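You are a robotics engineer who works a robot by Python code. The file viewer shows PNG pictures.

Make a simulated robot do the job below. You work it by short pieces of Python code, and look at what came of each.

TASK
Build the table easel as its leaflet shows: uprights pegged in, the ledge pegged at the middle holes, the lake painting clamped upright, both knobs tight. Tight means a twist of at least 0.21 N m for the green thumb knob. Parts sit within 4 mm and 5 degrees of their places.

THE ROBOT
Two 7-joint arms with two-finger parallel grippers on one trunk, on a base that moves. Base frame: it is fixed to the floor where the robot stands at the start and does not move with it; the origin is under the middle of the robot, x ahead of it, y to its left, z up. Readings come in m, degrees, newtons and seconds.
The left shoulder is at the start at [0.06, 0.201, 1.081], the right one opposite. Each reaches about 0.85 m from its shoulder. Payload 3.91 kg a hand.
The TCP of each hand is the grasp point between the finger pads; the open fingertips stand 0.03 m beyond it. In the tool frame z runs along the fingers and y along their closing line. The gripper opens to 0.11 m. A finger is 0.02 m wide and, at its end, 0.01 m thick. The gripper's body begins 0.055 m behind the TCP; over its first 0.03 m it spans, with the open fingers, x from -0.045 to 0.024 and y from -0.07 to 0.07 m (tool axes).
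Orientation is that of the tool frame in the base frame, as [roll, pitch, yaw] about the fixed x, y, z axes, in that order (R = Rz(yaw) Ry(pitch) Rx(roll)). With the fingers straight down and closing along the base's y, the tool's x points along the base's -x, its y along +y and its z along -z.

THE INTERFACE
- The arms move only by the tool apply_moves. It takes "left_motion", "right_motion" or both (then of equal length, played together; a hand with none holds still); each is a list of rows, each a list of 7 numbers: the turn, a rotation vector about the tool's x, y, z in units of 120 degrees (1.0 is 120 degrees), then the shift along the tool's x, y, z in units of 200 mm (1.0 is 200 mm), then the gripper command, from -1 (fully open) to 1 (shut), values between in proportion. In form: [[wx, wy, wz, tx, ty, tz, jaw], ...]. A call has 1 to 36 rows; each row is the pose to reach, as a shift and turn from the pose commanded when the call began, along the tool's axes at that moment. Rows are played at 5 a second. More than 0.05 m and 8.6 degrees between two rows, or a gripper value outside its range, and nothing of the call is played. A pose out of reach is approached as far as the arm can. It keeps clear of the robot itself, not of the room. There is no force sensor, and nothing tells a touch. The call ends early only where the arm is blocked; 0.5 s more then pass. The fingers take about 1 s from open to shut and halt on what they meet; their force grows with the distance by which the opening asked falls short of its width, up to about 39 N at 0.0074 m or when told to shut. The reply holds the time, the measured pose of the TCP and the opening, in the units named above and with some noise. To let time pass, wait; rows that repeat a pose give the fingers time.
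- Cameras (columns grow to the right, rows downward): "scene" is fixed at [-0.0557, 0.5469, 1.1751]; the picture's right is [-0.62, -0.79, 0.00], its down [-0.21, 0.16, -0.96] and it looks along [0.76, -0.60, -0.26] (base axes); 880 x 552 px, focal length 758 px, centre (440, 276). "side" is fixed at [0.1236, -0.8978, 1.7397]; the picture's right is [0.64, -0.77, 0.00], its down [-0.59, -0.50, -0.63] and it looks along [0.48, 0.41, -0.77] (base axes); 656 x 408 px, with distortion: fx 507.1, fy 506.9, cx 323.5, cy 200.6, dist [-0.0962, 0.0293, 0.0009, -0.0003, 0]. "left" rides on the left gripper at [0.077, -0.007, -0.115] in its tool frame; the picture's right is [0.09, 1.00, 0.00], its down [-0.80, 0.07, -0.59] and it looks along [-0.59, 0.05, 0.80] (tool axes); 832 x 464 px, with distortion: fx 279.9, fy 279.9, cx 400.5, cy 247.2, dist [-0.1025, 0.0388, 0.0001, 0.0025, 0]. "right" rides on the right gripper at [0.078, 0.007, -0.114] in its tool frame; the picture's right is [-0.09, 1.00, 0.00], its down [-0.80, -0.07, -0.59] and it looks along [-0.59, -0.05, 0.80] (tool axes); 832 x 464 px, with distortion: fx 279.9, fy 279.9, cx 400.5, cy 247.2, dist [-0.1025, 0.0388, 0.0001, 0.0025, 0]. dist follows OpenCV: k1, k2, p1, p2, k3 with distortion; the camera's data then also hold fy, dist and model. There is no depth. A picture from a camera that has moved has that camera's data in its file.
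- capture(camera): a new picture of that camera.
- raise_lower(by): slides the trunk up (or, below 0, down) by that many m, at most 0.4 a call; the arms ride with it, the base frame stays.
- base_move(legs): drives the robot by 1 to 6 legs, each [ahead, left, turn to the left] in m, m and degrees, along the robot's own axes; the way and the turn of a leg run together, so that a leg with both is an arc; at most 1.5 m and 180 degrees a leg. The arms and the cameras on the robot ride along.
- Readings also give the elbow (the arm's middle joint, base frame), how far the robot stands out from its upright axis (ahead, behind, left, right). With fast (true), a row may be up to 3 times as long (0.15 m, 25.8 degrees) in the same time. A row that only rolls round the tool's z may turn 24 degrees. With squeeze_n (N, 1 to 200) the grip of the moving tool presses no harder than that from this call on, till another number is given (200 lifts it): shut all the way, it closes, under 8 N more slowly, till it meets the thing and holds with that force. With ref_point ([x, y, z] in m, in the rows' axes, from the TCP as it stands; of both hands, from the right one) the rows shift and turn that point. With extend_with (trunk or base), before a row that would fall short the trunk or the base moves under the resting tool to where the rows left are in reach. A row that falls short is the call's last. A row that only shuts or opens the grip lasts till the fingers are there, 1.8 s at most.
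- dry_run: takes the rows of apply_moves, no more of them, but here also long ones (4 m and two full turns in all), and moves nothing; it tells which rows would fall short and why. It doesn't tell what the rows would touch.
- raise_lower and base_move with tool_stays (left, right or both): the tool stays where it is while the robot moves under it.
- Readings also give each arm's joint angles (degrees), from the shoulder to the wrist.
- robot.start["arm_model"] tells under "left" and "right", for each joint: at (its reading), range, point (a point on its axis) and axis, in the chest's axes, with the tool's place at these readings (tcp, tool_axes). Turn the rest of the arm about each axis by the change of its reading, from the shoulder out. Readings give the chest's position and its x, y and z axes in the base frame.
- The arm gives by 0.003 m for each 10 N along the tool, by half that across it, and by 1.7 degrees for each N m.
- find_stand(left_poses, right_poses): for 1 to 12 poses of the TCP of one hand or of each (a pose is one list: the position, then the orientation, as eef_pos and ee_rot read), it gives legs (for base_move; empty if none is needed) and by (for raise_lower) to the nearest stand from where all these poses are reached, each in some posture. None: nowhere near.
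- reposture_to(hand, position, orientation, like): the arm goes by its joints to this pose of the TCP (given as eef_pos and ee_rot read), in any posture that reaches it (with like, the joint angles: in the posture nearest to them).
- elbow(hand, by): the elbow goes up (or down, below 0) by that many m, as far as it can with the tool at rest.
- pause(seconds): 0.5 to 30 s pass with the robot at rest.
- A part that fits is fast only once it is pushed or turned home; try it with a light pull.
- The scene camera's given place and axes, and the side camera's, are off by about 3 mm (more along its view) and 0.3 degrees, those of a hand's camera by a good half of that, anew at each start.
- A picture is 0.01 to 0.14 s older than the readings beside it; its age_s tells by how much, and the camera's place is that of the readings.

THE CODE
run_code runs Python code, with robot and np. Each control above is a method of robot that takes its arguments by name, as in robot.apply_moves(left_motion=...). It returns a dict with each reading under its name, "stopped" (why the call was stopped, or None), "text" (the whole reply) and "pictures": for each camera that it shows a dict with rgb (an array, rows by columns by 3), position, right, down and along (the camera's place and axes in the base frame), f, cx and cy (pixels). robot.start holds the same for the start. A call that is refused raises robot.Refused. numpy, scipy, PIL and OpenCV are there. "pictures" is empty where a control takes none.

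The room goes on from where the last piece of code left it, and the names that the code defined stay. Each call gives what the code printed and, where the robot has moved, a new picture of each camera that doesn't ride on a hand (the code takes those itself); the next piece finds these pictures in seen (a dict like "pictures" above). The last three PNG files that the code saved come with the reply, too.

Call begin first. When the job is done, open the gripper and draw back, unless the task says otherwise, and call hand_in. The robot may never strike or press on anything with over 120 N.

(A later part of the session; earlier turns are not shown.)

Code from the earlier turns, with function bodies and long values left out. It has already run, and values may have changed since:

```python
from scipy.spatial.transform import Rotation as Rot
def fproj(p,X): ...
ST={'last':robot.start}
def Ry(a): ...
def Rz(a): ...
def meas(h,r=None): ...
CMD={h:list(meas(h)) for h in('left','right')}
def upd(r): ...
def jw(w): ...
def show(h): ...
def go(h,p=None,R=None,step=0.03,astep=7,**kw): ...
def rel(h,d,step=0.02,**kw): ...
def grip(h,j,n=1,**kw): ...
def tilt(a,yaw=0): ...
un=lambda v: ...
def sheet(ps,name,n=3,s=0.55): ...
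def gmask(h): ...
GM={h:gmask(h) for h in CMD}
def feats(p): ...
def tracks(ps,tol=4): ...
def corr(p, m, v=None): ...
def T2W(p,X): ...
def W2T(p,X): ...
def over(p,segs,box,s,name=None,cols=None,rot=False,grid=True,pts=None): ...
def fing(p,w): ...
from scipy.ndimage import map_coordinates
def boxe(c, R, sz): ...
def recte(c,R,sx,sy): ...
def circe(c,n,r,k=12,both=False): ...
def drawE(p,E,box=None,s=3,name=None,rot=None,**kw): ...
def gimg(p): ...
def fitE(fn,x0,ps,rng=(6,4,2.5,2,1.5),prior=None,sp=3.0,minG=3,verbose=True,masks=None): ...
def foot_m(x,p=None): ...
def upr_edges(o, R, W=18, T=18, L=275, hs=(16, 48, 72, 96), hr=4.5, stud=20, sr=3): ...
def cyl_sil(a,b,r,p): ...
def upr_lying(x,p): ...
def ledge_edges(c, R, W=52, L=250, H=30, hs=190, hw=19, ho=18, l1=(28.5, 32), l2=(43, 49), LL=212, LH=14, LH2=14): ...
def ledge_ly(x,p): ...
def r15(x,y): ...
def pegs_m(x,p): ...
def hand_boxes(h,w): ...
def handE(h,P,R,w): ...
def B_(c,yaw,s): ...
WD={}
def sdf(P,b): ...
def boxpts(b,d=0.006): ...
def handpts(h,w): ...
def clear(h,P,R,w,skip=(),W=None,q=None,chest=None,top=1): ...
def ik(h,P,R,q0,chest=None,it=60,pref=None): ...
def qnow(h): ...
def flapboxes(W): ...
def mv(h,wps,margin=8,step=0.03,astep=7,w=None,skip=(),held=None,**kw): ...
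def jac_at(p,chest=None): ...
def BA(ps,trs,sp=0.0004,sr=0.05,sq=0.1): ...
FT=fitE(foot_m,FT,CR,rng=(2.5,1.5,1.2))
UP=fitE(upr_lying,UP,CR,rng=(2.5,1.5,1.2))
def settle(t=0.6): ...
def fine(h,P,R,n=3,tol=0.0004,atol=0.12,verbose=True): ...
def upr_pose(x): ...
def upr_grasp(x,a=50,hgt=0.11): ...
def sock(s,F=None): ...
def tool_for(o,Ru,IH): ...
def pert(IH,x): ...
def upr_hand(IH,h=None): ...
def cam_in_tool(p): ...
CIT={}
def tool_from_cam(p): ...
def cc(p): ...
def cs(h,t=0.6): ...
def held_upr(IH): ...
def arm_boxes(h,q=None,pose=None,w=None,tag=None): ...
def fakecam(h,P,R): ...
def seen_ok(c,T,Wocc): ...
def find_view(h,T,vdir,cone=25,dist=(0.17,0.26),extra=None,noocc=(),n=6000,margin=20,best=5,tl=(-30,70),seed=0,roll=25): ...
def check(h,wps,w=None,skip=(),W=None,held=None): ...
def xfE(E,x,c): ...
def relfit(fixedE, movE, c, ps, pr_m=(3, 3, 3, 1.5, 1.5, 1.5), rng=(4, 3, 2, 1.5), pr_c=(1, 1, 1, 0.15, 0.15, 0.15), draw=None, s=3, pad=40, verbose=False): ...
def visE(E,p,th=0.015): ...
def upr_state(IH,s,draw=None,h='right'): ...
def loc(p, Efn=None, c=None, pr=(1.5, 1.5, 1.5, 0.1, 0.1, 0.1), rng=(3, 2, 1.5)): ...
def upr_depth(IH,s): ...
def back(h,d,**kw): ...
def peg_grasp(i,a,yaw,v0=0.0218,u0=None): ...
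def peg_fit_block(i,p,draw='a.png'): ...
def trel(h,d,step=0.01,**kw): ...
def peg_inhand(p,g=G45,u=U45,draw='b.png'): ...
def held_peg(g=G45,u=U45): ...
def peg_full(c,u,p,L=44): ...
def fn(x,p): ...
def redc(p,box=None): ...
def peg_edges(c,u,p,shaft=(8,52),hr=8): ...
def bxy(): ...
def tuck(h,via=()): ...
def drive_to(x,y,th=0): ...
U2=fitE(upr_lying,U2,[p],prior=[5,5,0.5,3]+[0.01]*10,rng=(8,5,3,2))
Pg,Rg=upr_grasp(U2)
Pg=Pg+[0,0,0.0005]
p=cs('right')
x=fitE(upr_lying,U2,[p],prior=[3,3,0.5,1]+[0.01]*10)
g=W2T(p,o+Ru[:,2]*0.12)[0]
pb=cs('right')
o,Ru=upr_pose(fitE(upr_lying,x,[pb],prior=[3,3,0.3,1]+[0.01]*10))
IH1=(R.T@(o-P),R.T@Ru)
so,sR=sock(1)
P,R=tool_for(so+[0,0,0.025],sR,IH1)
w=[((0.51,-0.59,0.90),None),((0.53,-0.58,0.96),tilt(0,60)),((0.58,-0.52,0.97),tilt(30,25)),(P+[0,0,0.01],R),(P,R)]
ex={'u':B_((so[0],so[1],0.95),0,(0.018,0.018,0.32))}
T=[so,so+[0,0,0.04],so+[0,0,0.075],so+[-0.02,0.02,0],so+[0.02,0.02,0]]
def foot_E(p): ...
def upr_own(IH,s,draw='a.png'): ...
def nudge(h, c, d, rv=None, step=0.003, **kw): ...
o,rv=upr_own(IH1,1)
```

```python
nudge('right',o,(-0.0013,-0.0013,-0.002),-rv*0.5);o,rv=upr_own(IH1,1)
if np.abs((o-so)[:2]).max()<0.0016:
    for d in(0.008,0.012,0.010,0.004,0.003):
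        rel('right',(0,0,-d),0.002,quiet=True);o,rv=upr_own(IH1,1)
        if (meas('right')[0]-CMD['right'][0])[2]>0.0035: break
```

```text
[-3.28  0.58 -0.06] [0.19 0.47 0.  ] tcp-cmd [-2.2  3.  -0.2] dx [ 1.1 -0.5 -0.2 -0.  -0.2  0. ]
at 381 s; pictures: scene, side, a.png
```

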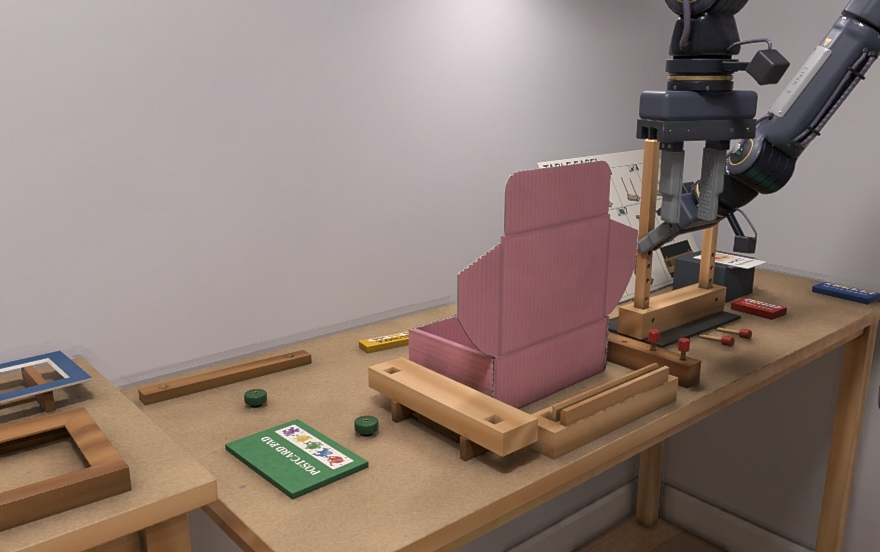

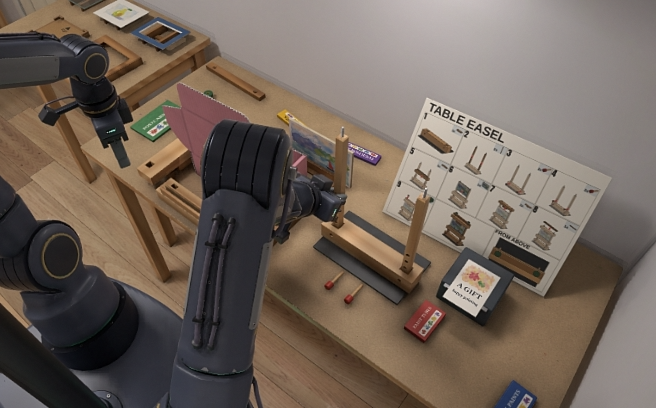

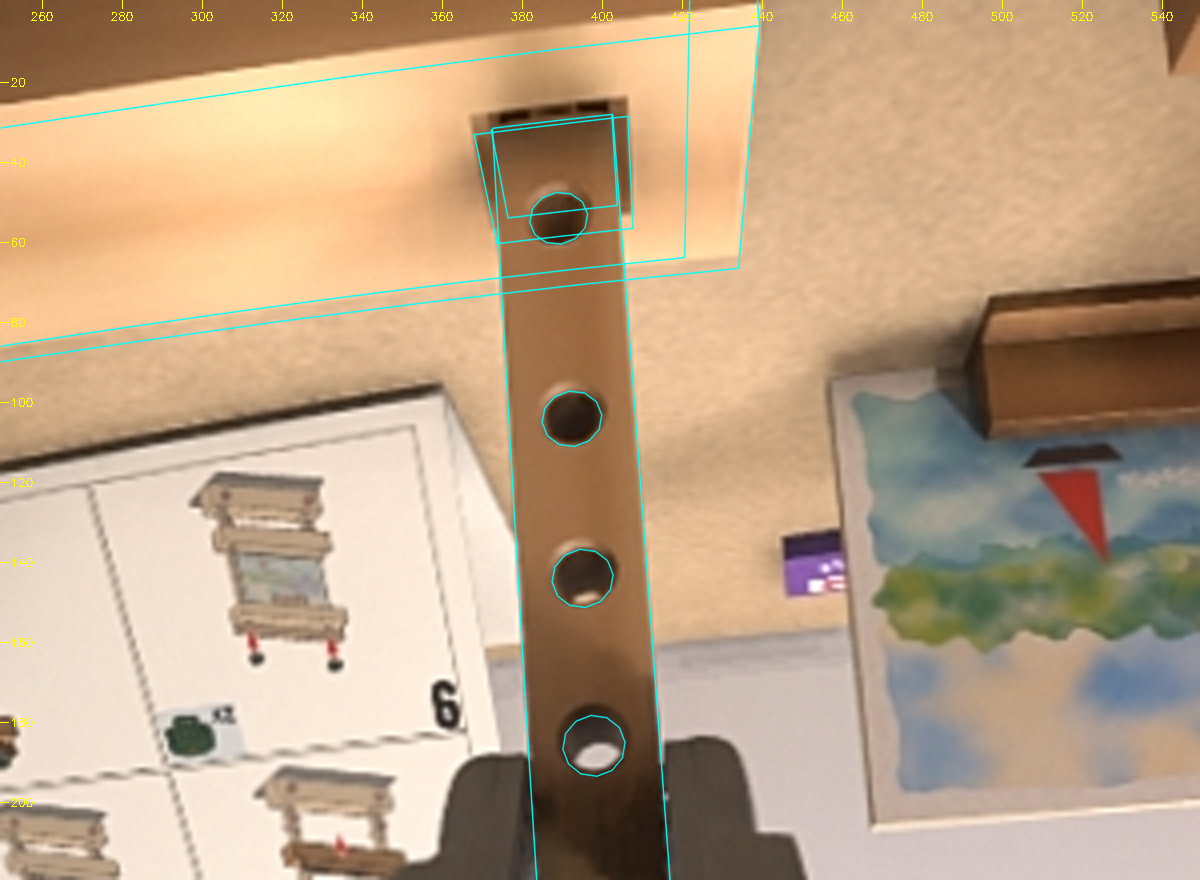

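```python
def hidden(P,cam,boxes,shrink=0.0008):
    hid=np.zeros(len(P),bool);D=cam-P
    for c,R,s in boxes:
        o=(P-c)@R;d=D@R;h=np.maximum(s/2-shrink,1e-4);d=np.where(np.abs(d)<1e-9,1e-9,d)
        t1=(-h-o)/d;t2=(h-o)/d;tn=np.minimum(t1,t2).max(1);tf=np.maximum(t1,t2).min(1)
        hid|=(tn<tf)&(tf>0)&(tn<1)&(tn>0)
    return hid
def cull(E,p,boxes,seg=0.012):
    out=[]
    for i in visE(E,p):
        a,b,n=E[i];k=int(np.clip(np.ceil(np.linalg.norm(b-a)/0.002),1,150));t=np.linspace(0,1,k+1);P=a+(b-a)*((t[1:]+t[:-1])/2)[:,None]
        v=~hidden(P,p['position'],boxes);j=0
        while j<k:
            if v[j]:
                m=j
                while m<k and v[m]: m+=1
                out.append((a+(b-a)*t[j],a+(b-a)*t[m],[un(p['position']-(a+b)/2)]));j=m
            else: j+=1
    return out
def escore(E,p):
    P=[];Dd=[]
    for i in visE(E,p):
        a,b,_=E[i];k=int(np.clip(np.linalg.norm(b-a)/0.002,1,100));t=(np.arange(k)+.5)/k;P.append(a+(b-a)*t[:,None]);Dd.append(np.tile(un(b-a),(k,1)))
    P=np.vstack(P);Dd=np.vstack(Dd);uv=fproj(p,P);d=fproj(p,P+Dd*1e-4)-uv;d/=np.linalg.norm(d,axis=1,keepdims=True)+1e-12;n=np.c_[-d[:,1],d[:,0]]
    H,W=p['rgb'].shape[:2];ok=(uv[:,0]>3)&(uv[:,0]<W-4)&(uv[:,1]>3)&(uv[:,1]<H-4);mk=p.get('mask',GM.get(p.get('cam')))
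    if mk is not None: ok&=mk[np.clip(uv[:,1],0,H-1).astype(int),np.clip(uv[:,0],0,W-1).astype(int)]>0
    g=gimg(p);f=lambda q:np.stack([map_coordinates(g[...,c],[q[:,1],q[:,0]],order=1,mode='nearest') for c in range(3)],-1)
    G=np.linalg.norm(f(uv+n*0.6)-f(uv-n*0.6),axis=1)[ok];return np.sqrt(G).mean()
def footbox(): 
    R=Rz(FT[3]);c=np.array(FT[:3])*1e-3;return (c-[0,0,FT[6]/2e3],R,np.array([FT[4],FT[5],FT[6]])*1e-3)
def occl(p,extra=()):
    B=[v for k,v in WD.items() if k not in('table','table2','wall','wallr','plate','foot')]+list(extra)
    for h in('left','right'):
        if h!=p.get('cam'): B+=[b for k,b in arm_boxes(h).items()]
        else: B+=[(p['tcp'][0]+p['tcp'][1]@c,p['tcp'][1]@r,s+0.002) for c,r,s in hand_boxes(h,ST['last'][h+'_grip_width'])[:4]]
    return B
def foot_vis(p,extra=()):
    E=foot_m(FT);B=occl(p,extra);return cull(E[:-4],p,B)+cull(E[-4:],p,B+[footbox()])
def loc(p,Efn=None,c=None,pr=(1.5,1.5,1.5,.1,.1,.1),rng=(3,2,1.5),extra=()):
    E=Efn(p) if Efn else foot_vis(p,extra);c=np.array(FT[:3])*1e-3 if c is None else c
    best=max((escore(xfE(E,np.r_[(a*p['right']+b*p['down']),0,0,0],c),p)-0.01*(a*a+b*b),a,b) for a in np.arange(-3,3.1,1) for b in np.arange(-3,3.1,1))
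    x0=np.r_[best[1]*p['right']+best[2]*p['down'],0,0,0]
    x=x0+fitE(lambda x,p:xfE(E,x+x0,c),np.zeros(6),[p],prior=pr,rng=(2,1.5,1.5),verbose=False)
    R=Rot.from_rotvec(np.radians(x[3:6])).as_matrix();q=dict(p);q['position']=c+R.T@(p['position']-c-x[:3]*1e-3)
    for k in('right','down','along'): q[k]=R.T@p[k]
    if p.get('cam') in CIT: q['tcp']=tool_from_cam(q)
    q['dx']=x;return q
def upr_own(IH,s,draw='a.png'):
    p=cs('right');P,R=p['tcp'];ub=(P+R@(IH[0]+IH[1][:,2]*0.138),R@IH[1],np.array([0.021,0.021,0.279]))
    p=loc(p,c=sock(s)[0],extra=[ub]);P,R=p['tcp'];so,sR=sock(s);o=P+R@IH[0];Ru=R@IH[1]
    e=o-so;rv=Rot.from_matrix(Ru@sR.T).as_rotvec()
    print(np.round(e*1e3,2),np.round(np.degrees(rv),2),'tcp-cmd',np.round((P-CMD['right'][0])*1e3,1),'dx',np.round(p['dx'],1))
    if draw: drawE(p,foot_vis(p,[ub])+upr_edges(o,Ru,18,18,276,(16.2,48.2,72.2,96.2),4.2),(250,0,550,220),4,draw)
    return o,rv
o,rv=upr_own(IH1,1)
if np.abs((o-so)[:2]).max()<0.0016:
    for d in(0.008,0.012,0.010,0.004,0.003):
        rel('right',(0,0,-d),0.002,quiet=True);o,rv=upr_own(IH1,1)
        if (meas('right')[0]-CMD['right'][0])[2]>0.0035: break
```

```text
[-0.74  2.01  0.82] [0.18 0.3  0.08] tcp-cmd [-0.   4.4  0.7] dx [-1.4 -1.8 -1.   0.  -0.  -0. ]
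at 382 s; pictures: scene, side, a.png
```

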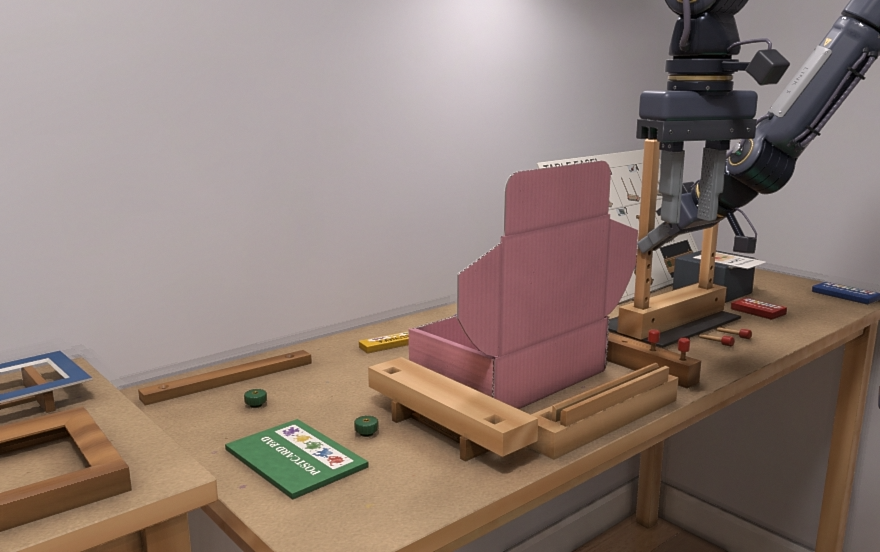

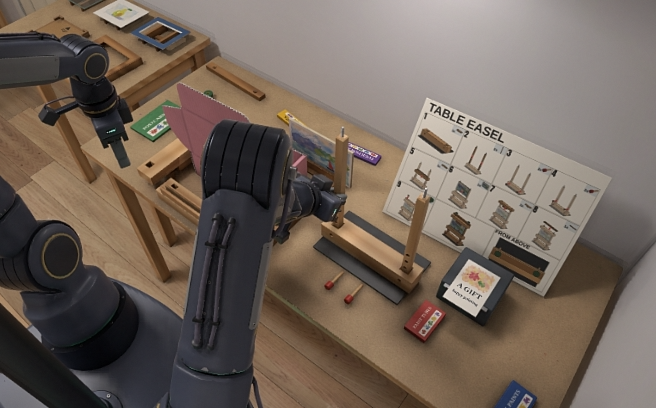

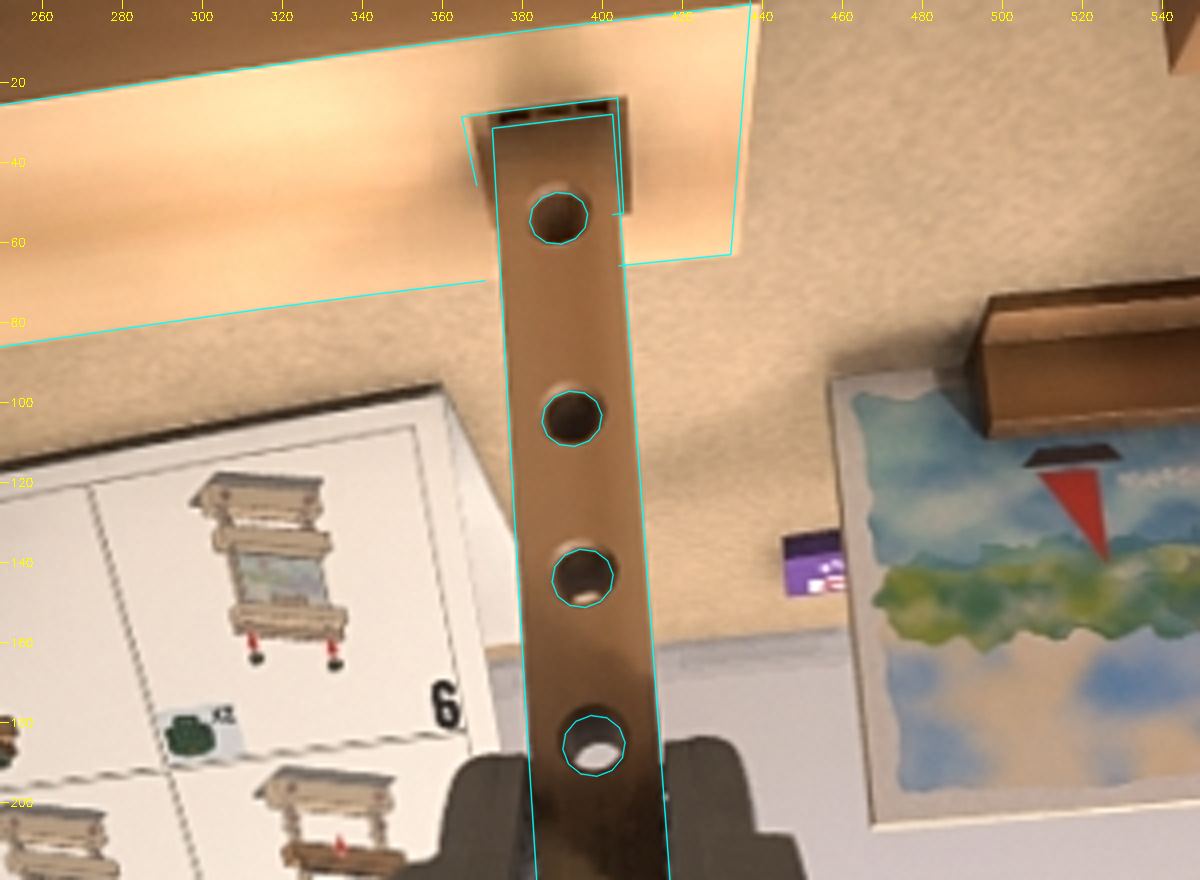

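```python
def loc(p,Efn=None,c=None,pr=(1.5,1.5,1.5,.1,.1,.1),extra=()):
    E=Efn(p) if Efn else foot_vis(p,extra);c=np.array(FT[:3])*1e-3 if c is None else c
    sc_=sorted([(escore(xfE(E,np.r_[(a*p['right']+b*p['down']),0,0,0],c),p)-0.004*(a*a+b*b),a,b) for a in np.arange(-3,3.1,0.75) for b in np.arange(-3,3.1,0.75)])[::-1]
    cand=[]
    for a,b in [sc_[0][1:],(0,0)]:
        x0=np.r_[a*p['right']+b*p['down'],0,0,0]
        x=x0+fitE(lambda x,p:xfE(E,x+x0,c),np.zeros(6),[p],prior=pr,rng=(3,2.5,2,1.5),verbose=False);cand.append((escore(xfE(E,x,c),p),tuple(x)))
    x=np.array(max(cand)[1])
    R=Rot.from_rotvec(np.radians(x[3:6])).as_matrix();q=dict(p);q['position']=c+R.T@(p['position']-c-x[:3]*1e-3)
    for k in('right','down','along'): q[k]=R.T@p[k]
    if p.get('cam') in CIT: q['tcp']=tool_from_cam(q)
    q['dx']=x;return q
o,rv=upr_own(IH1,1)
for d in(0.008,0.012,0.010,0.004,0.003):
    rel('right',(0,0,-d),0.002,quiet=True);o,rv=upr_own(IH1,1)
    if (meas('right')[0]-CMD['right'][0])[2]>0.0035: break
```

```text
[-0.02  0.68  0.18] [0.21 0.23 0.1 ] tcp-cmd [ 0.5  3.  -0. ] dx [-2.2 -0.6 -0.4 -0.   0.  -0.1]
[-0.84  0.16 -7.31] [0.02 0.3  0.14] tcp-cmd [-0.1  2.9  0.5] dx [-0.3 -0.4 -0.6 -0.   0.   0. ]
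[ -0.63   0.03 -19.93] [-0.03  0.22  0.09] tcp-cmd [-0.1  2.9 -0.1] dx [-2.  -0.8 -0.   0.  -0.   0. ]
[ -0.58   0.03 -29.36] [-0.06  0.33  0.06] tcp-cmd [0.2 3.  0.5] dx [-2.  -1.2 -1.2 -0.   0.  -0. ]
[ -0.51   0.04 -32.71] [-0.05  0.03  0.1 ] tcp-cmd [-0.4  2.9  1. ] dx [-0.6 -1.2  1.2  0.  -0.  -0. ]
[ -0.45   0.05 -32.73] [-0.01 -0.03  0.12] tcp-cmd [-0.4  2.8  4. ] dx [-0.6 -1.3  1.1  0.   0.   0. ]
at 391 s; pictures: scene, side, a.png
```

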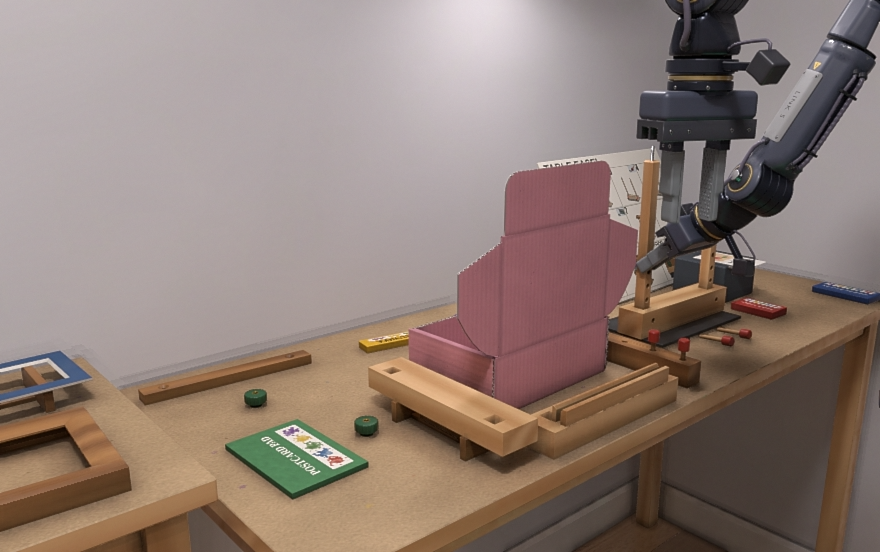

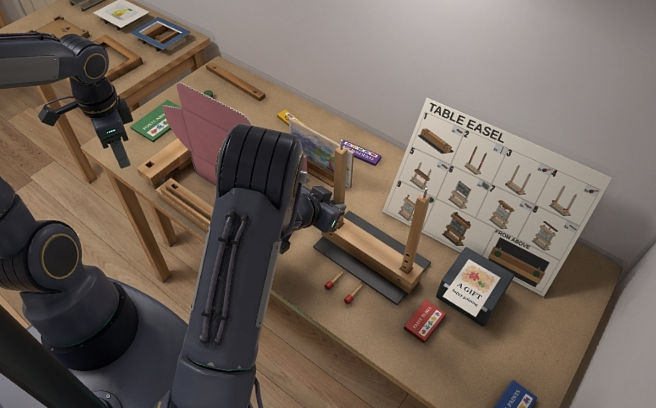

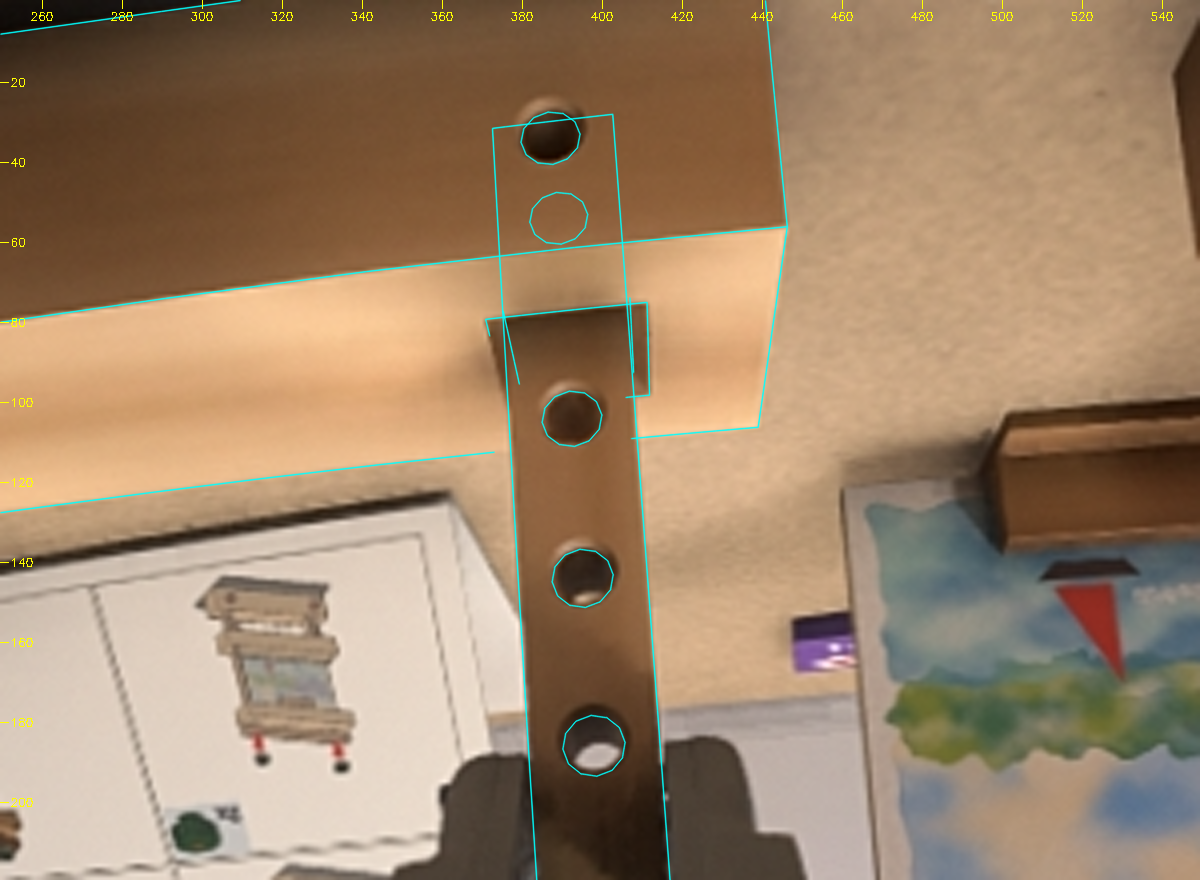

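```python
rel('right',(0,0,0.003),0.002,quiet=True)
grip('right',jw(0.035));settle()
rel('right',(-0.06,0,0.015),0.012)
so,sR=sock(1);WD['uL']=B_((so[0],so[1],0.925),0.7,(0.018,0.018,0.265))
grip('right',jw(0.028))
mv('right',[((0.545,-0.58,0.83),tilt(41,0)),((0.545,-0.601,0.805),tilt(41,0))],margin=10)
def peg_all(c,u,p):
    E=peg_edges(c,u,p,(8,49));v=p['position']-c;al=v@u;v=un(v-u*al);t=c+u*0.0495
    if al<-0.05: E+=[(a,b,[un(p['position']-a)]) for a,b,n in circe(t,u,0.0035,12,True) if un((a+b)/2-t)@v>0.2]
    return E
def dirv(yaw,pitch): return Rz(yaw)@Ry(pitch)@np.array([1.,0,0])
def lying_m(x,p): return peg_all(np.array(x[:3])*1e-3,dirv(x[3],x[4]),p)
p=loc(cs('right'));print(p['dx'])
x=fitE(lying_m,[568,-600.5,749,0,3],[p],prior=[3,3,0.3,5,4],sp=1.5,rng=(5,3,2,1.5));drawE(p,lying_m(x,p)+foot_vis(p),(300,100,500,280),5,'a.png');
```

```text
right pos [ 0.6615 -0.4746  0.8801] rot [-179.5, 49.7, -179.2] w 0.0352 q [-36.6, 62.4, -12.7, 101.1, -125.9, 32.8, 145.4] | err mm [-0.6  1.6 -0.2] deg [-0.18  0.1  -0.11]
right pos [ 0.6005 -0.4749  0.8963] rot [-179.5, 49.7, -179.2] w 0.0352 q [-40.9, 57.4, -10.8, 112.6, -126.1, 38.8, 150.3] | err mm [-1.6  1.3  1. ] deg [-0.18  0.1  -0.11]
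right pos [ 0.6008 -0.4748  0.8967] rot [-179.4, 49.7, -179.1] w 0.0283 q [-41.0, 57.4, -10.9, 112.5, -125.9, 38.7, 150.0] | err mm [-1.3  1.4  1.4] deg [-0.25  0.1  -0.09]
check right [(19.8, 'lp3'), (30.5, 'lp2'), (33.8, 'table'), (51.4, 'uL')] ikerr 0.0 lim 6 q [ -18.   61.  -10.  126. -157.   46.  166.]
right pos [ 0.5455 -0.6001  0.8057] rot [-179.9, 41.0, -179.8] w 0.0283 q [-2.5, 60.3, 6.5, 126.1, -151.2, 52.7, 147.9] | err mm [0.5 0.9 0.7] deg [-0.08 -0.    0.13]
[-0.3665 -0.5276  1.2171 -0.0026 -0.0422  0.0017]
fit [ 567.86 -599.96  749.06   -0.16    5.92] n 96 med 0.25 sd [0.5  0.12 0.28 0.4  0.58]
at 398 s; pictures: scene, side, a.png
```

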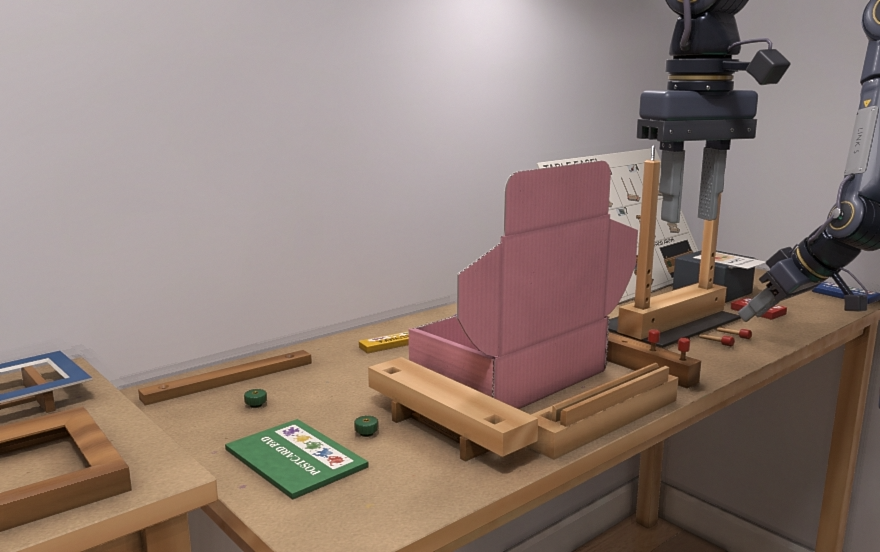

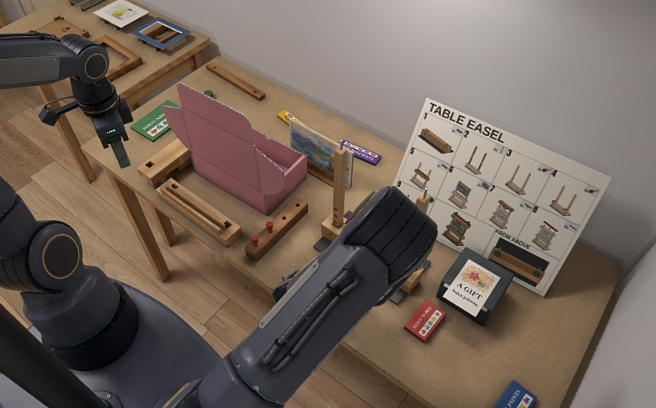

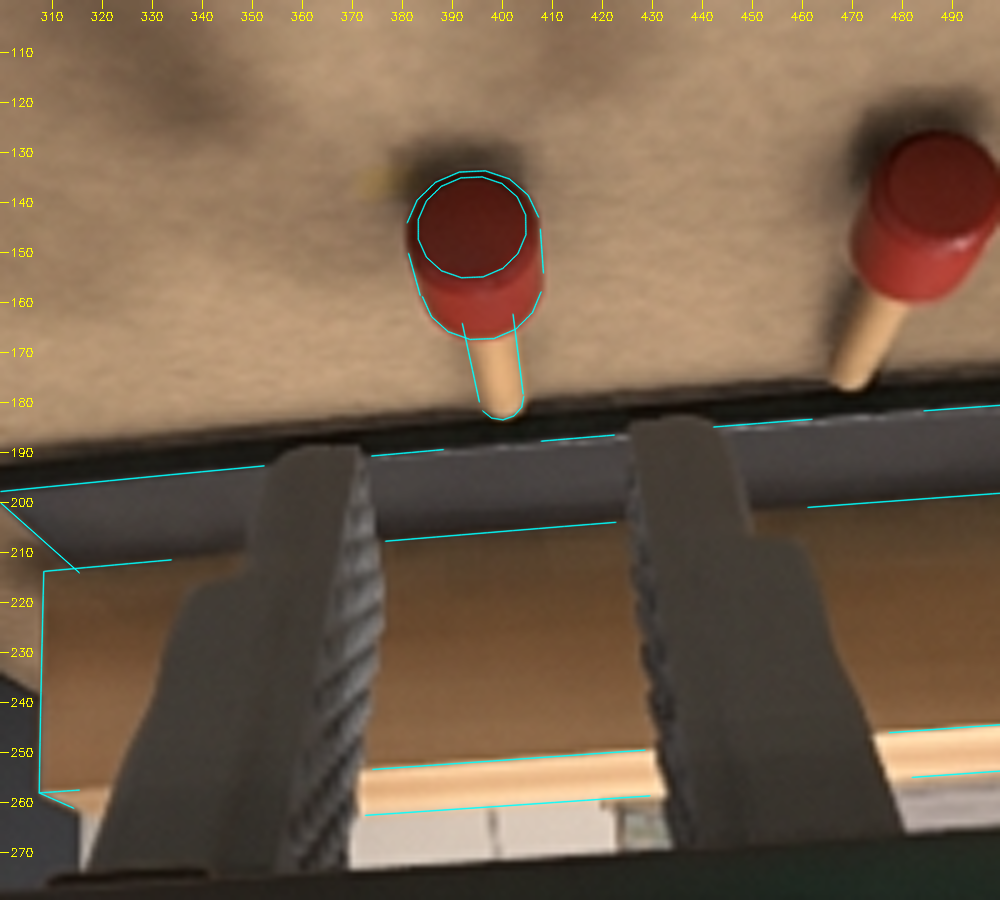

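```python
def pick_lying(x,t=36):
    c=np.array(x[:3])*1e-3;R=tilt(t,x[3]);P=c-dirv(x[3],0)*0.0135+[0,0,0.0235]
    p=loc(cs('right'));off=CMD['right'][0]-p['tcp'][0]
    go('right',P+off+[0,0,0.008],R,0.008,quiet=True)
    p=loc(cs('right'));x=fitE(lying_m,x,[p],prior=[1.5,3,0.3,3,1],sp=1.5,rng=(4,3,2,1.5));c=np.array(x[:3])*1e-3;P=c-dirv(x[3],0)*0.0135+[0,0,0.0235]
    rel('right',P-p['tcp'][0],0.003,quiet=True)
    p=loc(cs('right'));print('tcp err',np.round((p['tcp'][0]-P)*1e3,1))
    grip('right',1,squeeze_n=200);p=loc(cs('right'))
    P,R=p['tcp'];return R.T@(c-P),R.T@dirv(x[3],x[4])
def peg_hand(g,u,p,draw='b.png',pr=(0.8,1.5,0.8,2,3)):
    P,R=p['tcp'];w=un(np.cross([0,1,0],u))
    def gu(x): return g+np.array(x[:3])*1e-3,un(u+np.array([0,1,0])*np.radians(x[3])+w*np.radians(x[4]))
    def fn(x,p): g2,u2=gu(x);return peg_all(P+R@g2,R@u2,p)
    x=fitE(fn,np.zeros(5),[p],prior=pr,sp=1.5,rng=(3,2,1.5))
    if draw: drawE(p,fn(x,p),(340,160,460,280),7,draw)
    return gu(x)
g,u=pick_lying(x);print(g,u);WD.pop('lp3')
rel('right',(0,0,0.025),0.006)
g,u=peg_hand(g,u,cs('right'));print(g,u)
def hole(s,lvl):
    so,sR=sock(s);n=-sR[:,0]
    return (so-n*0.024-[0,0,0.018] if lvl==0 else so-n*0.009+[0,0,0.038]),n
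def tool_for_peg(g,u,tip,n):
    R0=tilt(42,FT[3]);R=Rot.align_vectors([n],[R0@u])[0].as_matrix()@R0
    return tip-R@(g+u*0.052),R
H,n=hole(-1,0);P,R=tool_for_peg(g,u,H-n*0.015,n)
mv('right',[(P-n*0.03+[0,0,0.005],R),(P,R)],held=held_peg(g,u),margin=8,step=0.012)
def peg_state(g,u,s,lvl,draw='a.png',box=(320,140,480,280),sc=7):
    p=cs('right');P,R=p['tcp'];hb=(P+R@g,np.eye(3),np.array([0.02,0.02,0.018]));H,n=hole(s,lvl)
    p=loc(p,c=H,extra=[hb],Efn=(lambda p:foot_vis(p,[hb])+upr_vis(p,[hb])));P,R=p['tcp'];tip=P+R@(g+u*0.052);Rf=Rz(FT[3])
    e=Rf.T@(tip-H);rv=np.cross(R@u,n)
    print('tip-hole mm',np.round(e*1e3,2),'fix deg',np.round(np.degrees(rv),2),'tcp-cmd',np.round((P-CMD['right'][0])*1e3,1),'dx',np.round(p['dx'],1))
    if draw: drawE(p,foot_vis(p,[hb])+upr_vis(p,[hb])+peg_all(P+R@g,R@u,p),box,sc,draw)
    return tip,rv,e
def upr_vis(p,extra=()):
    out=[]
    for s in(-1,1):
        so,sR=sock(s);E=upr_edges(so,sR,18,18,120,(),4.2)[8:12]
        out+=cull(E,p,occl(p,extra)+[footbox()])
    return out
FT[10],FT[11]=18,5
tip,rv,e=peg_state(g,u,-1,0)
```

```text
fit [ 568.36 -600.17  749.08    0.05    6.46] n 110 med 0.27 sd [0.49 0.1  0.26 0.38 0.44]
tcp err [-0.8  0.2 -0.5]
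right pos [ 0.5546 -0.6006  0.7733] rot [180.0, 36.0, -179.9] w 0.0144 q [-1.0, 64.1, 5.7, 120.3, -149.3, 46.6, 144.7] | err mm [0.4 0.5 1.4] deg [ 0.   -0.    0.26]
[0.0022 0.0004 0.0273] [-0.7382  0.0018  0.6746]
right pos [ 0.5539 -0.6003  0.7975] rot [180.0, 36.0, -179.9] w 0.0144 q [-3.0, 59.6, 5.4, 122.2, -146.3, 44.3, 143.5] | err mm [-0.3  0.8  0.6] deg [ 0.   -0.    0.26]
Traceback (most recent call last):
  File "code66", line 20, in <module>
    g,u=peg_hand(g,u,cs('right'));print(g,u)
        ~~~~~~~~^^^^^^^^^^^^^^^^^
  File "code66", line 15, in peg_hand
    x=fitE(fn,np.zeros(5),[p],prior=pr,sp=1.5,rng=(3,2,1.5))
  File "code15", line 64, in fitE
    r=res(x);J=np.array([(res(x+np.eye(len(x))[i]*0.01)-r)/0.01 for i in range(len(x))]).T
  File "code15", line 60, in res
    E=fn(x,p);A=np.array([e[0] for e in E])[o[0]];B=np.array([e[1] for e in E])[o[0]]
                ~~~~~~~~~~~~~~~~~~~~~~~~~~~^^^^^^
IndexError: index 37 is out of bounds for axis 0 with size 37
at 405 s; pictures: scene, side
```

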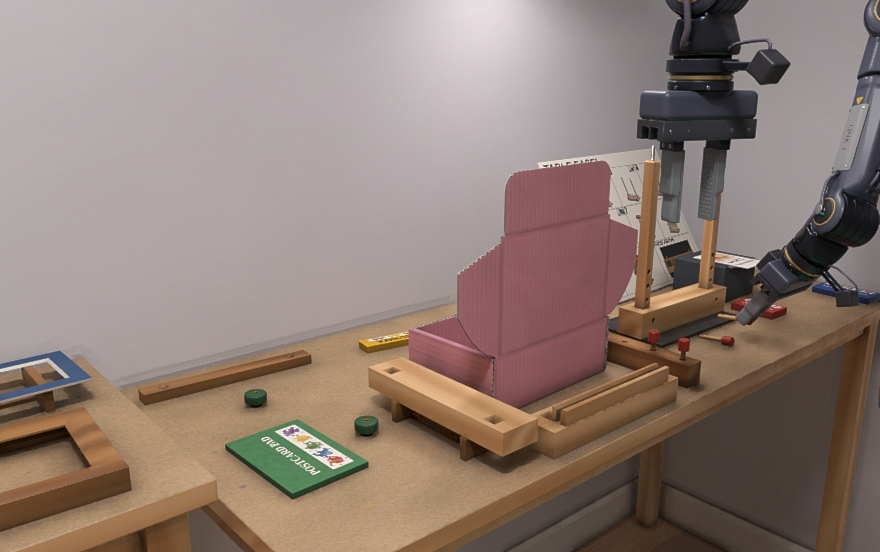

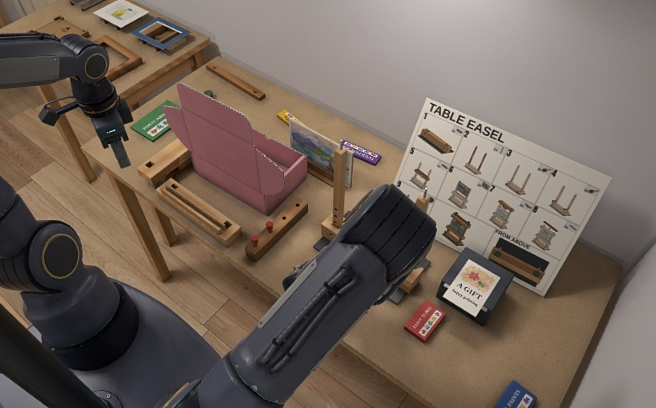

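```python
def arc(c,u,v,r,a0,a1,k,p):
    w=np.cross(u,v);t=np.radians(np.linspace(a0,a1,k+1));rr=r*2/(1+np.cos((t[1]-t[0])/2));P=c+rr*(np.outer(np.cos(t),v)+np.outer(np.sin(t),w));n=[un(p['position']-c)]
    return [(P[i],P[i+1],n) for i in range(k)]
def peg_all(c,u,p,shaft=True):
    k=1e-3;E=cyl_sil(c-u*6*k,c+u*6*k,8*k,p);v=p['position']-c;al=v@u;lat=np.linalg.norm(v-u*al);v=un(v-u*al)
    E+=arc(c-u*8*k,u,v,6.4*k,0,360,16,p)+arc(c-u*6.7*k,u,v,7.9*k,100,260,8,p)+arc(c+u*7.3*k,u,v,7.7*k,-75,75,8,p)
    if shaft:
        s0=float(np.clip(8+6*(-al)/lat,9,44));E+=cyl_sil(c+u*s0*k,c+u*49*k,3.5*k,p)+arc(c+u*0.0495,u,v,0.0035,-75,75,6,p)
    return E
def peg_edges(c,u,p,shaft=True): return peg_all(c,u,p,bool(shaft))
g,u=peg_hand(g,u,cs('right'));print(g,u)
def hole(s,lvl):
    so,sR=sock(s);n=-sR[:,0]
    return (so-n*0.024-[0,0,0.018] if lvl==0 else so-n*0.009+[0,0,0.038]),n
def tool_for_peg(g,u,tip,n):
    R0=tilt(42,FT[3]);R=Rot.align_vectors([n],[R0@u])[0].as_matrix()@R0
    return tip-R@(g+u*0.052),R
def upr_vis(p,extra=()):
    out=[]
    for s in(-1,1):
        so,sR=sock(s);E=upr_edges(so,sR,18,18,120,(),4.2)[8:12]
        out+=cull(E,p,occl(p,extra)+[footbox()])
    return out
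def peg_state(g,u,s,lvl,draw='a.png',box=(320,140,480,280),sc=7):
    p=cs('right');P,R=p['tcp'];hb=[(P+R@g,np.eye(3),np.array([0.02,0.02,0.018])),(P+R@(g+u*0.03),np.eye(3),np.array([0.046,0.01,0.01]))];H,n=hole(s,lvl)
    p=loc(p,c=H,Efn=(lambda p:foot_vis(p,hb)+upr_vis(p,hb)));P,R=p['tcp'];tip=P+R@(g+u*0.052);Rf=Rz(FT[3])
    e=Rf.T@(tip-H);rv=np.cross(R@u,n)
    print('tip-hole mm',np.round(e*1e3,2),'fix deg',np.round(np.degrees(rv),2),'tcp-cmd',np.round((P-CMD['right'][0])*1e3,1),'dx',np.round(p['dx'],1))
    if draw: drawE(p,foot_vis(p,hb)+upr_vis(p,hb)+peg_all(P+R@g,R@u,p),box,sc,draw)
    return tip,rv,e
FT[10],FT[11]=18,5
H,n=hole(-1,0);P,R=tool_for_peg(g,u,H-n*0.015,n)
mv('right',[(P-n*0.03+[0,0,0.005],R),(P,R)],held=held_peg(g,u),margin=8,step=0.012)
tip,rv,e=peg_state(g,u,-1,0)
```

```text
fit [-0.06 -0.06 -0.11  0.32 -0.12] n 111 med 0.31 sd [0.32 0.1  0.65 0.28 0.45]
[0.0022 0.0003 0.0272] [-0.7396  0.0074  0.673 ]
check right [(15.1, 'held/foot'), (22.7, 'held/plate'), (25.2, 'table'), (28.2, 'held/table')] ikerr 0.01 lim 1 q [  11.   58.    6.  121. -163.   46.  144.]
Traceback (most recent call last):
  File "code67", line 34, in <module>
    mv('right',[(P-n*0.03+[0,0,0.005],R),(P,R)],held=held_peg(g,u),margin=8,step=0.012)
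    ~~^^^^^^^^^^^^^^^^^^^^^^^^^^^^^^^^^^^^^^^^^^^^^^^^^^^^^^^^^^^^^^^^^^^^^^^^^^^^^^^^^
  File "code25", line 4, in mv
    if d<margin: raise RuntimeError('too close %s'%d)
                 ^^^^^^^^^^^^^^^^^^^^^^^^^^^^^^^^^^^^
RuntimeError: too close -1
at 406 s; pictures: scene, side, b.png
```

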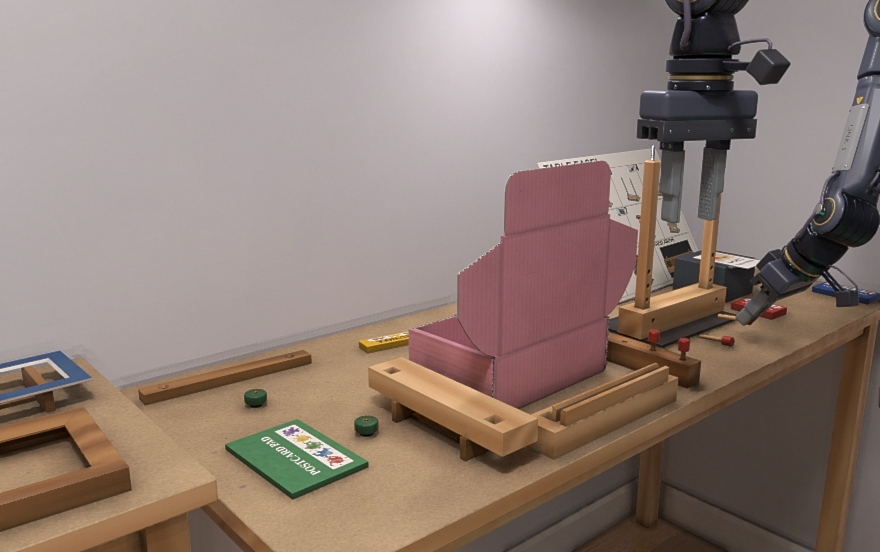

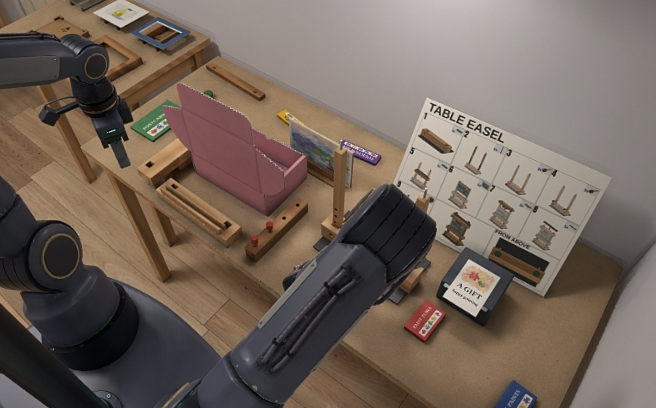

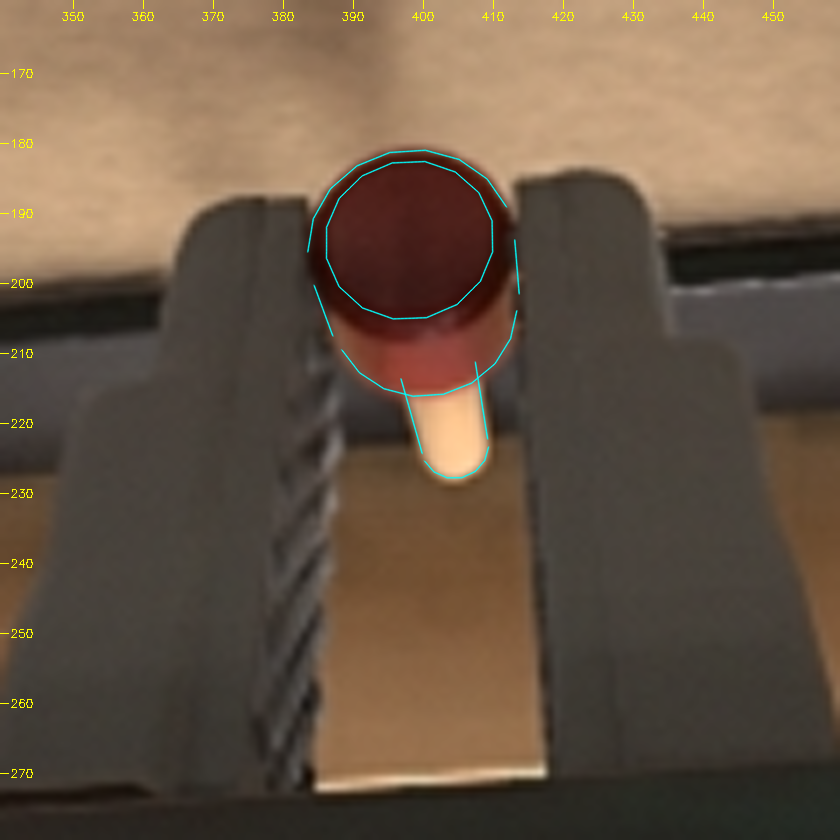

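```python
print(ST['last']['right_elbow'])
r=upd(robot.elbow(hand='right',by=-0.035));print(r['stopped'],r['right_elbow'],r['right_joint angles']);show('right')
mv('right',[(P-n*0.03+[0,0,0.005],R),(P,R)],held=held_peg(g,u),margin=8,step=0.012)
tip,rv,e=peg_state(g,u,-1,0)
```

```text
[0.4426, -0.7274, 1.2474]
None [0.4438, -0.7883, 1.211] [9.9, 62.0, 19.5, 122.2, -142.5, 51.6, 129.5]
right pos [ 0.5544 -0.6     0.7978] rot [180.0, 36.1, -180.0] w 0.0144 q [9.9, 62.0, 19.5, 122.2, -142.5, 51.6, 129.5] | err mm [0.2 1.1 0.9] deg [-0.   -0.1   0.16]
check right [(15.1, 'held/foot'), (22.7, 'held/plate'), (25.2, 'table'), (28.2, 'held/table')] ikerr 0.0002 lim 3 q [  21.   60.   17.  122. -159.   49.  133.]
right pos [ 0.5815 -0.664   0.7979] rot [-180.0, 42.1, -179.7] w 0.0144 q [21.0, 59.6, 17.9, 121.5, -158.1, 49.5, 131.1] | err mm [1.1 0.2 1.8] deg [-0.    0.2   0.03]
tip-hole mm [-13.84   0.36   0.71] fix deg [ 0.   -0.23  0.1 ] tcp-cmd [1.2 0.5 1. ] dx [-0.6  0.4  0.8  0.  -0.   0. ]
at 410 s; pictures: scene, side, a.png
```

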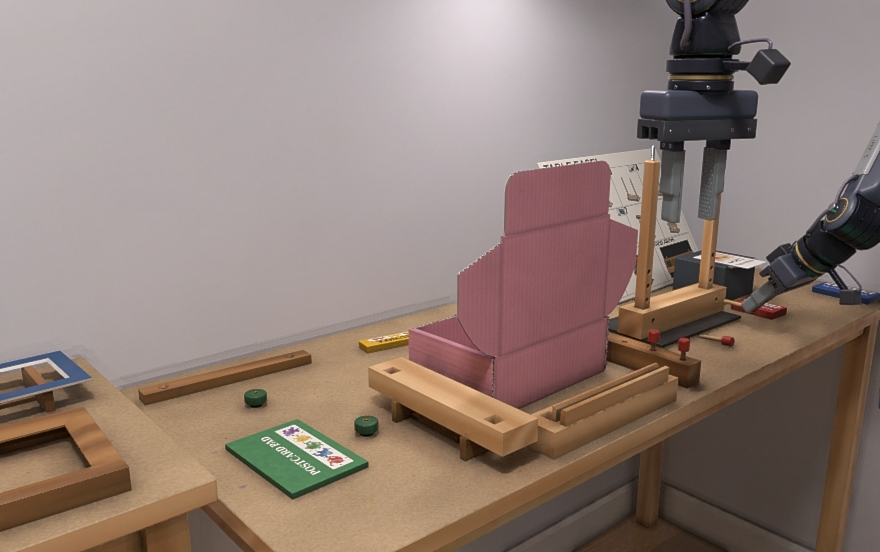

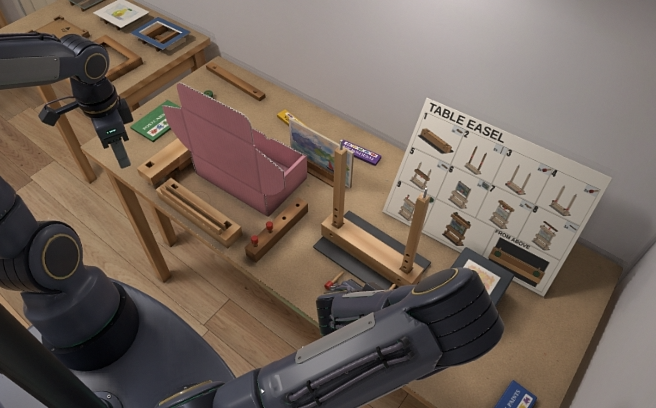

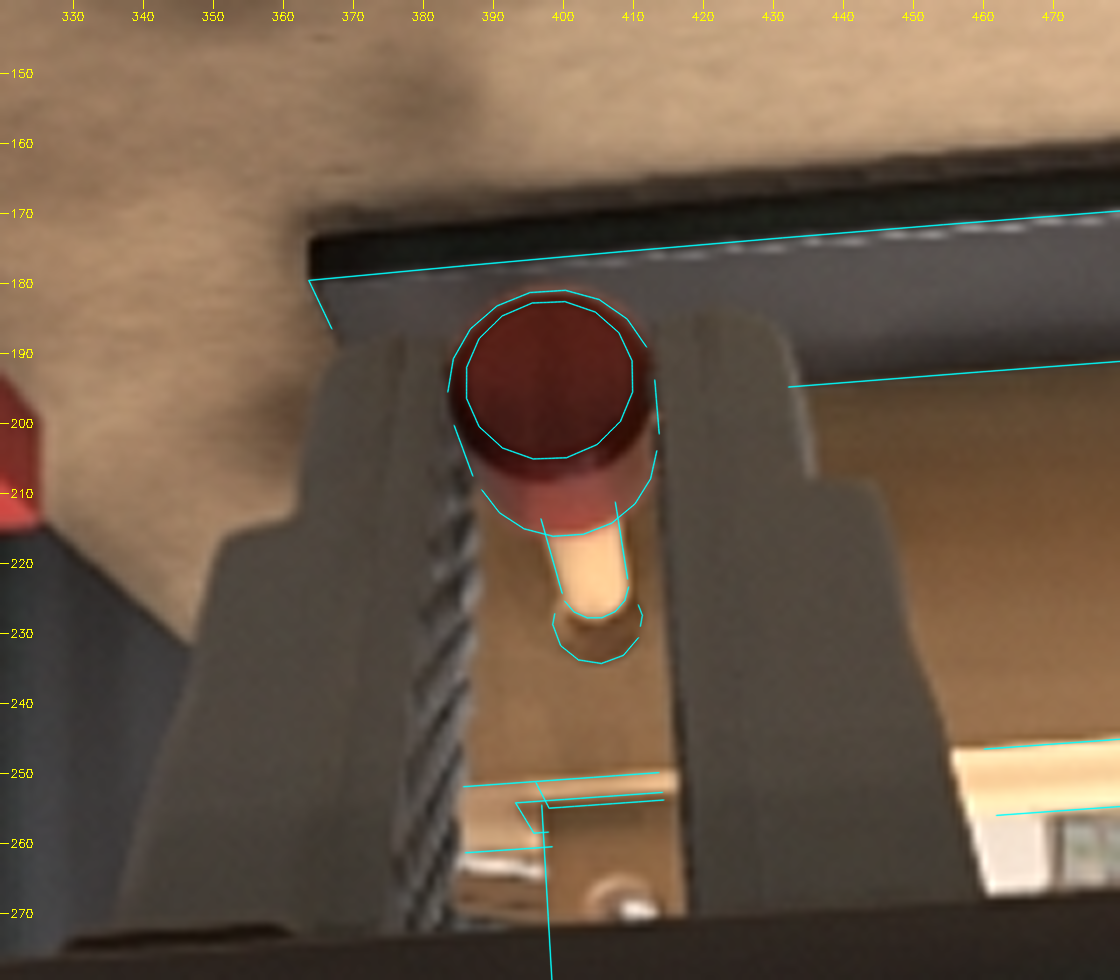

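```python
Rf=Rz(FT[3])
nudge('right',tip,Rf@[0.011,-e[1],-e[2]],rv*0.7);tip,rv,e=peg_state(g,u,-1,0)
base_off=None
if np.hypot(e[1],e[2])<0.0014:
    for d in(0.008,0.008,0.008,0.008):
        e0=e[0];rel('right',n*d,0.002,quiet=True);tip,rv,e=peg_state(g,u,-1,0)
        if e[0]-e0<d-0.002: break
peg_hand(g,u,cs('right'))
```

```text
tip-hole mm [-3.39  0.8  -0.5 ] fix deg [-0.    0.35 -0.31] tcp-cmd [ 0.5  0.9 -0. ] dx [-1.  -0.2  1.   0.1 -0.  -0. ]
tip-hole mm [ 4.87  0.64 -0.47] fix deg [-0.    0.31  0.09] tcp-cmd [0.8 1.2 0.1] dx [-0.8 -0.6  0.6  0.  -0.   0. ]
tip-hole mm [12.76  0.67 -0.37] fix deg [-0.    0.35  0.14] tcp-cmd [0.7 1.3 0.1] dx [-0.6 -0.1  0.   0.1 -0.  -0. ]
tip-hole mm [21.19  0.56 -0.85] fix deg [-0.    0.37 -0.19] tcp-cmd [ 1.1  0.8 -0.4] dx [-1.1 -0.   0.3  0.  -0.  -0.1]
tip-hole mm [28.9   0.43 -0.92] fix deg [-0.    0.37 -0.06] tcp-cmd [ 0.8  0.8 -0.5] dx [-2.  -1.  -0.7  0.  -0.  -0.1]
fit [-0.01 -0.03 -0.07 -0.52 -2.23] n 95 med 0.32 sd [0.33 0.11 0.65 0.55 1.36]
at 419 s; pictures: scene, side, a.png, b.png
```

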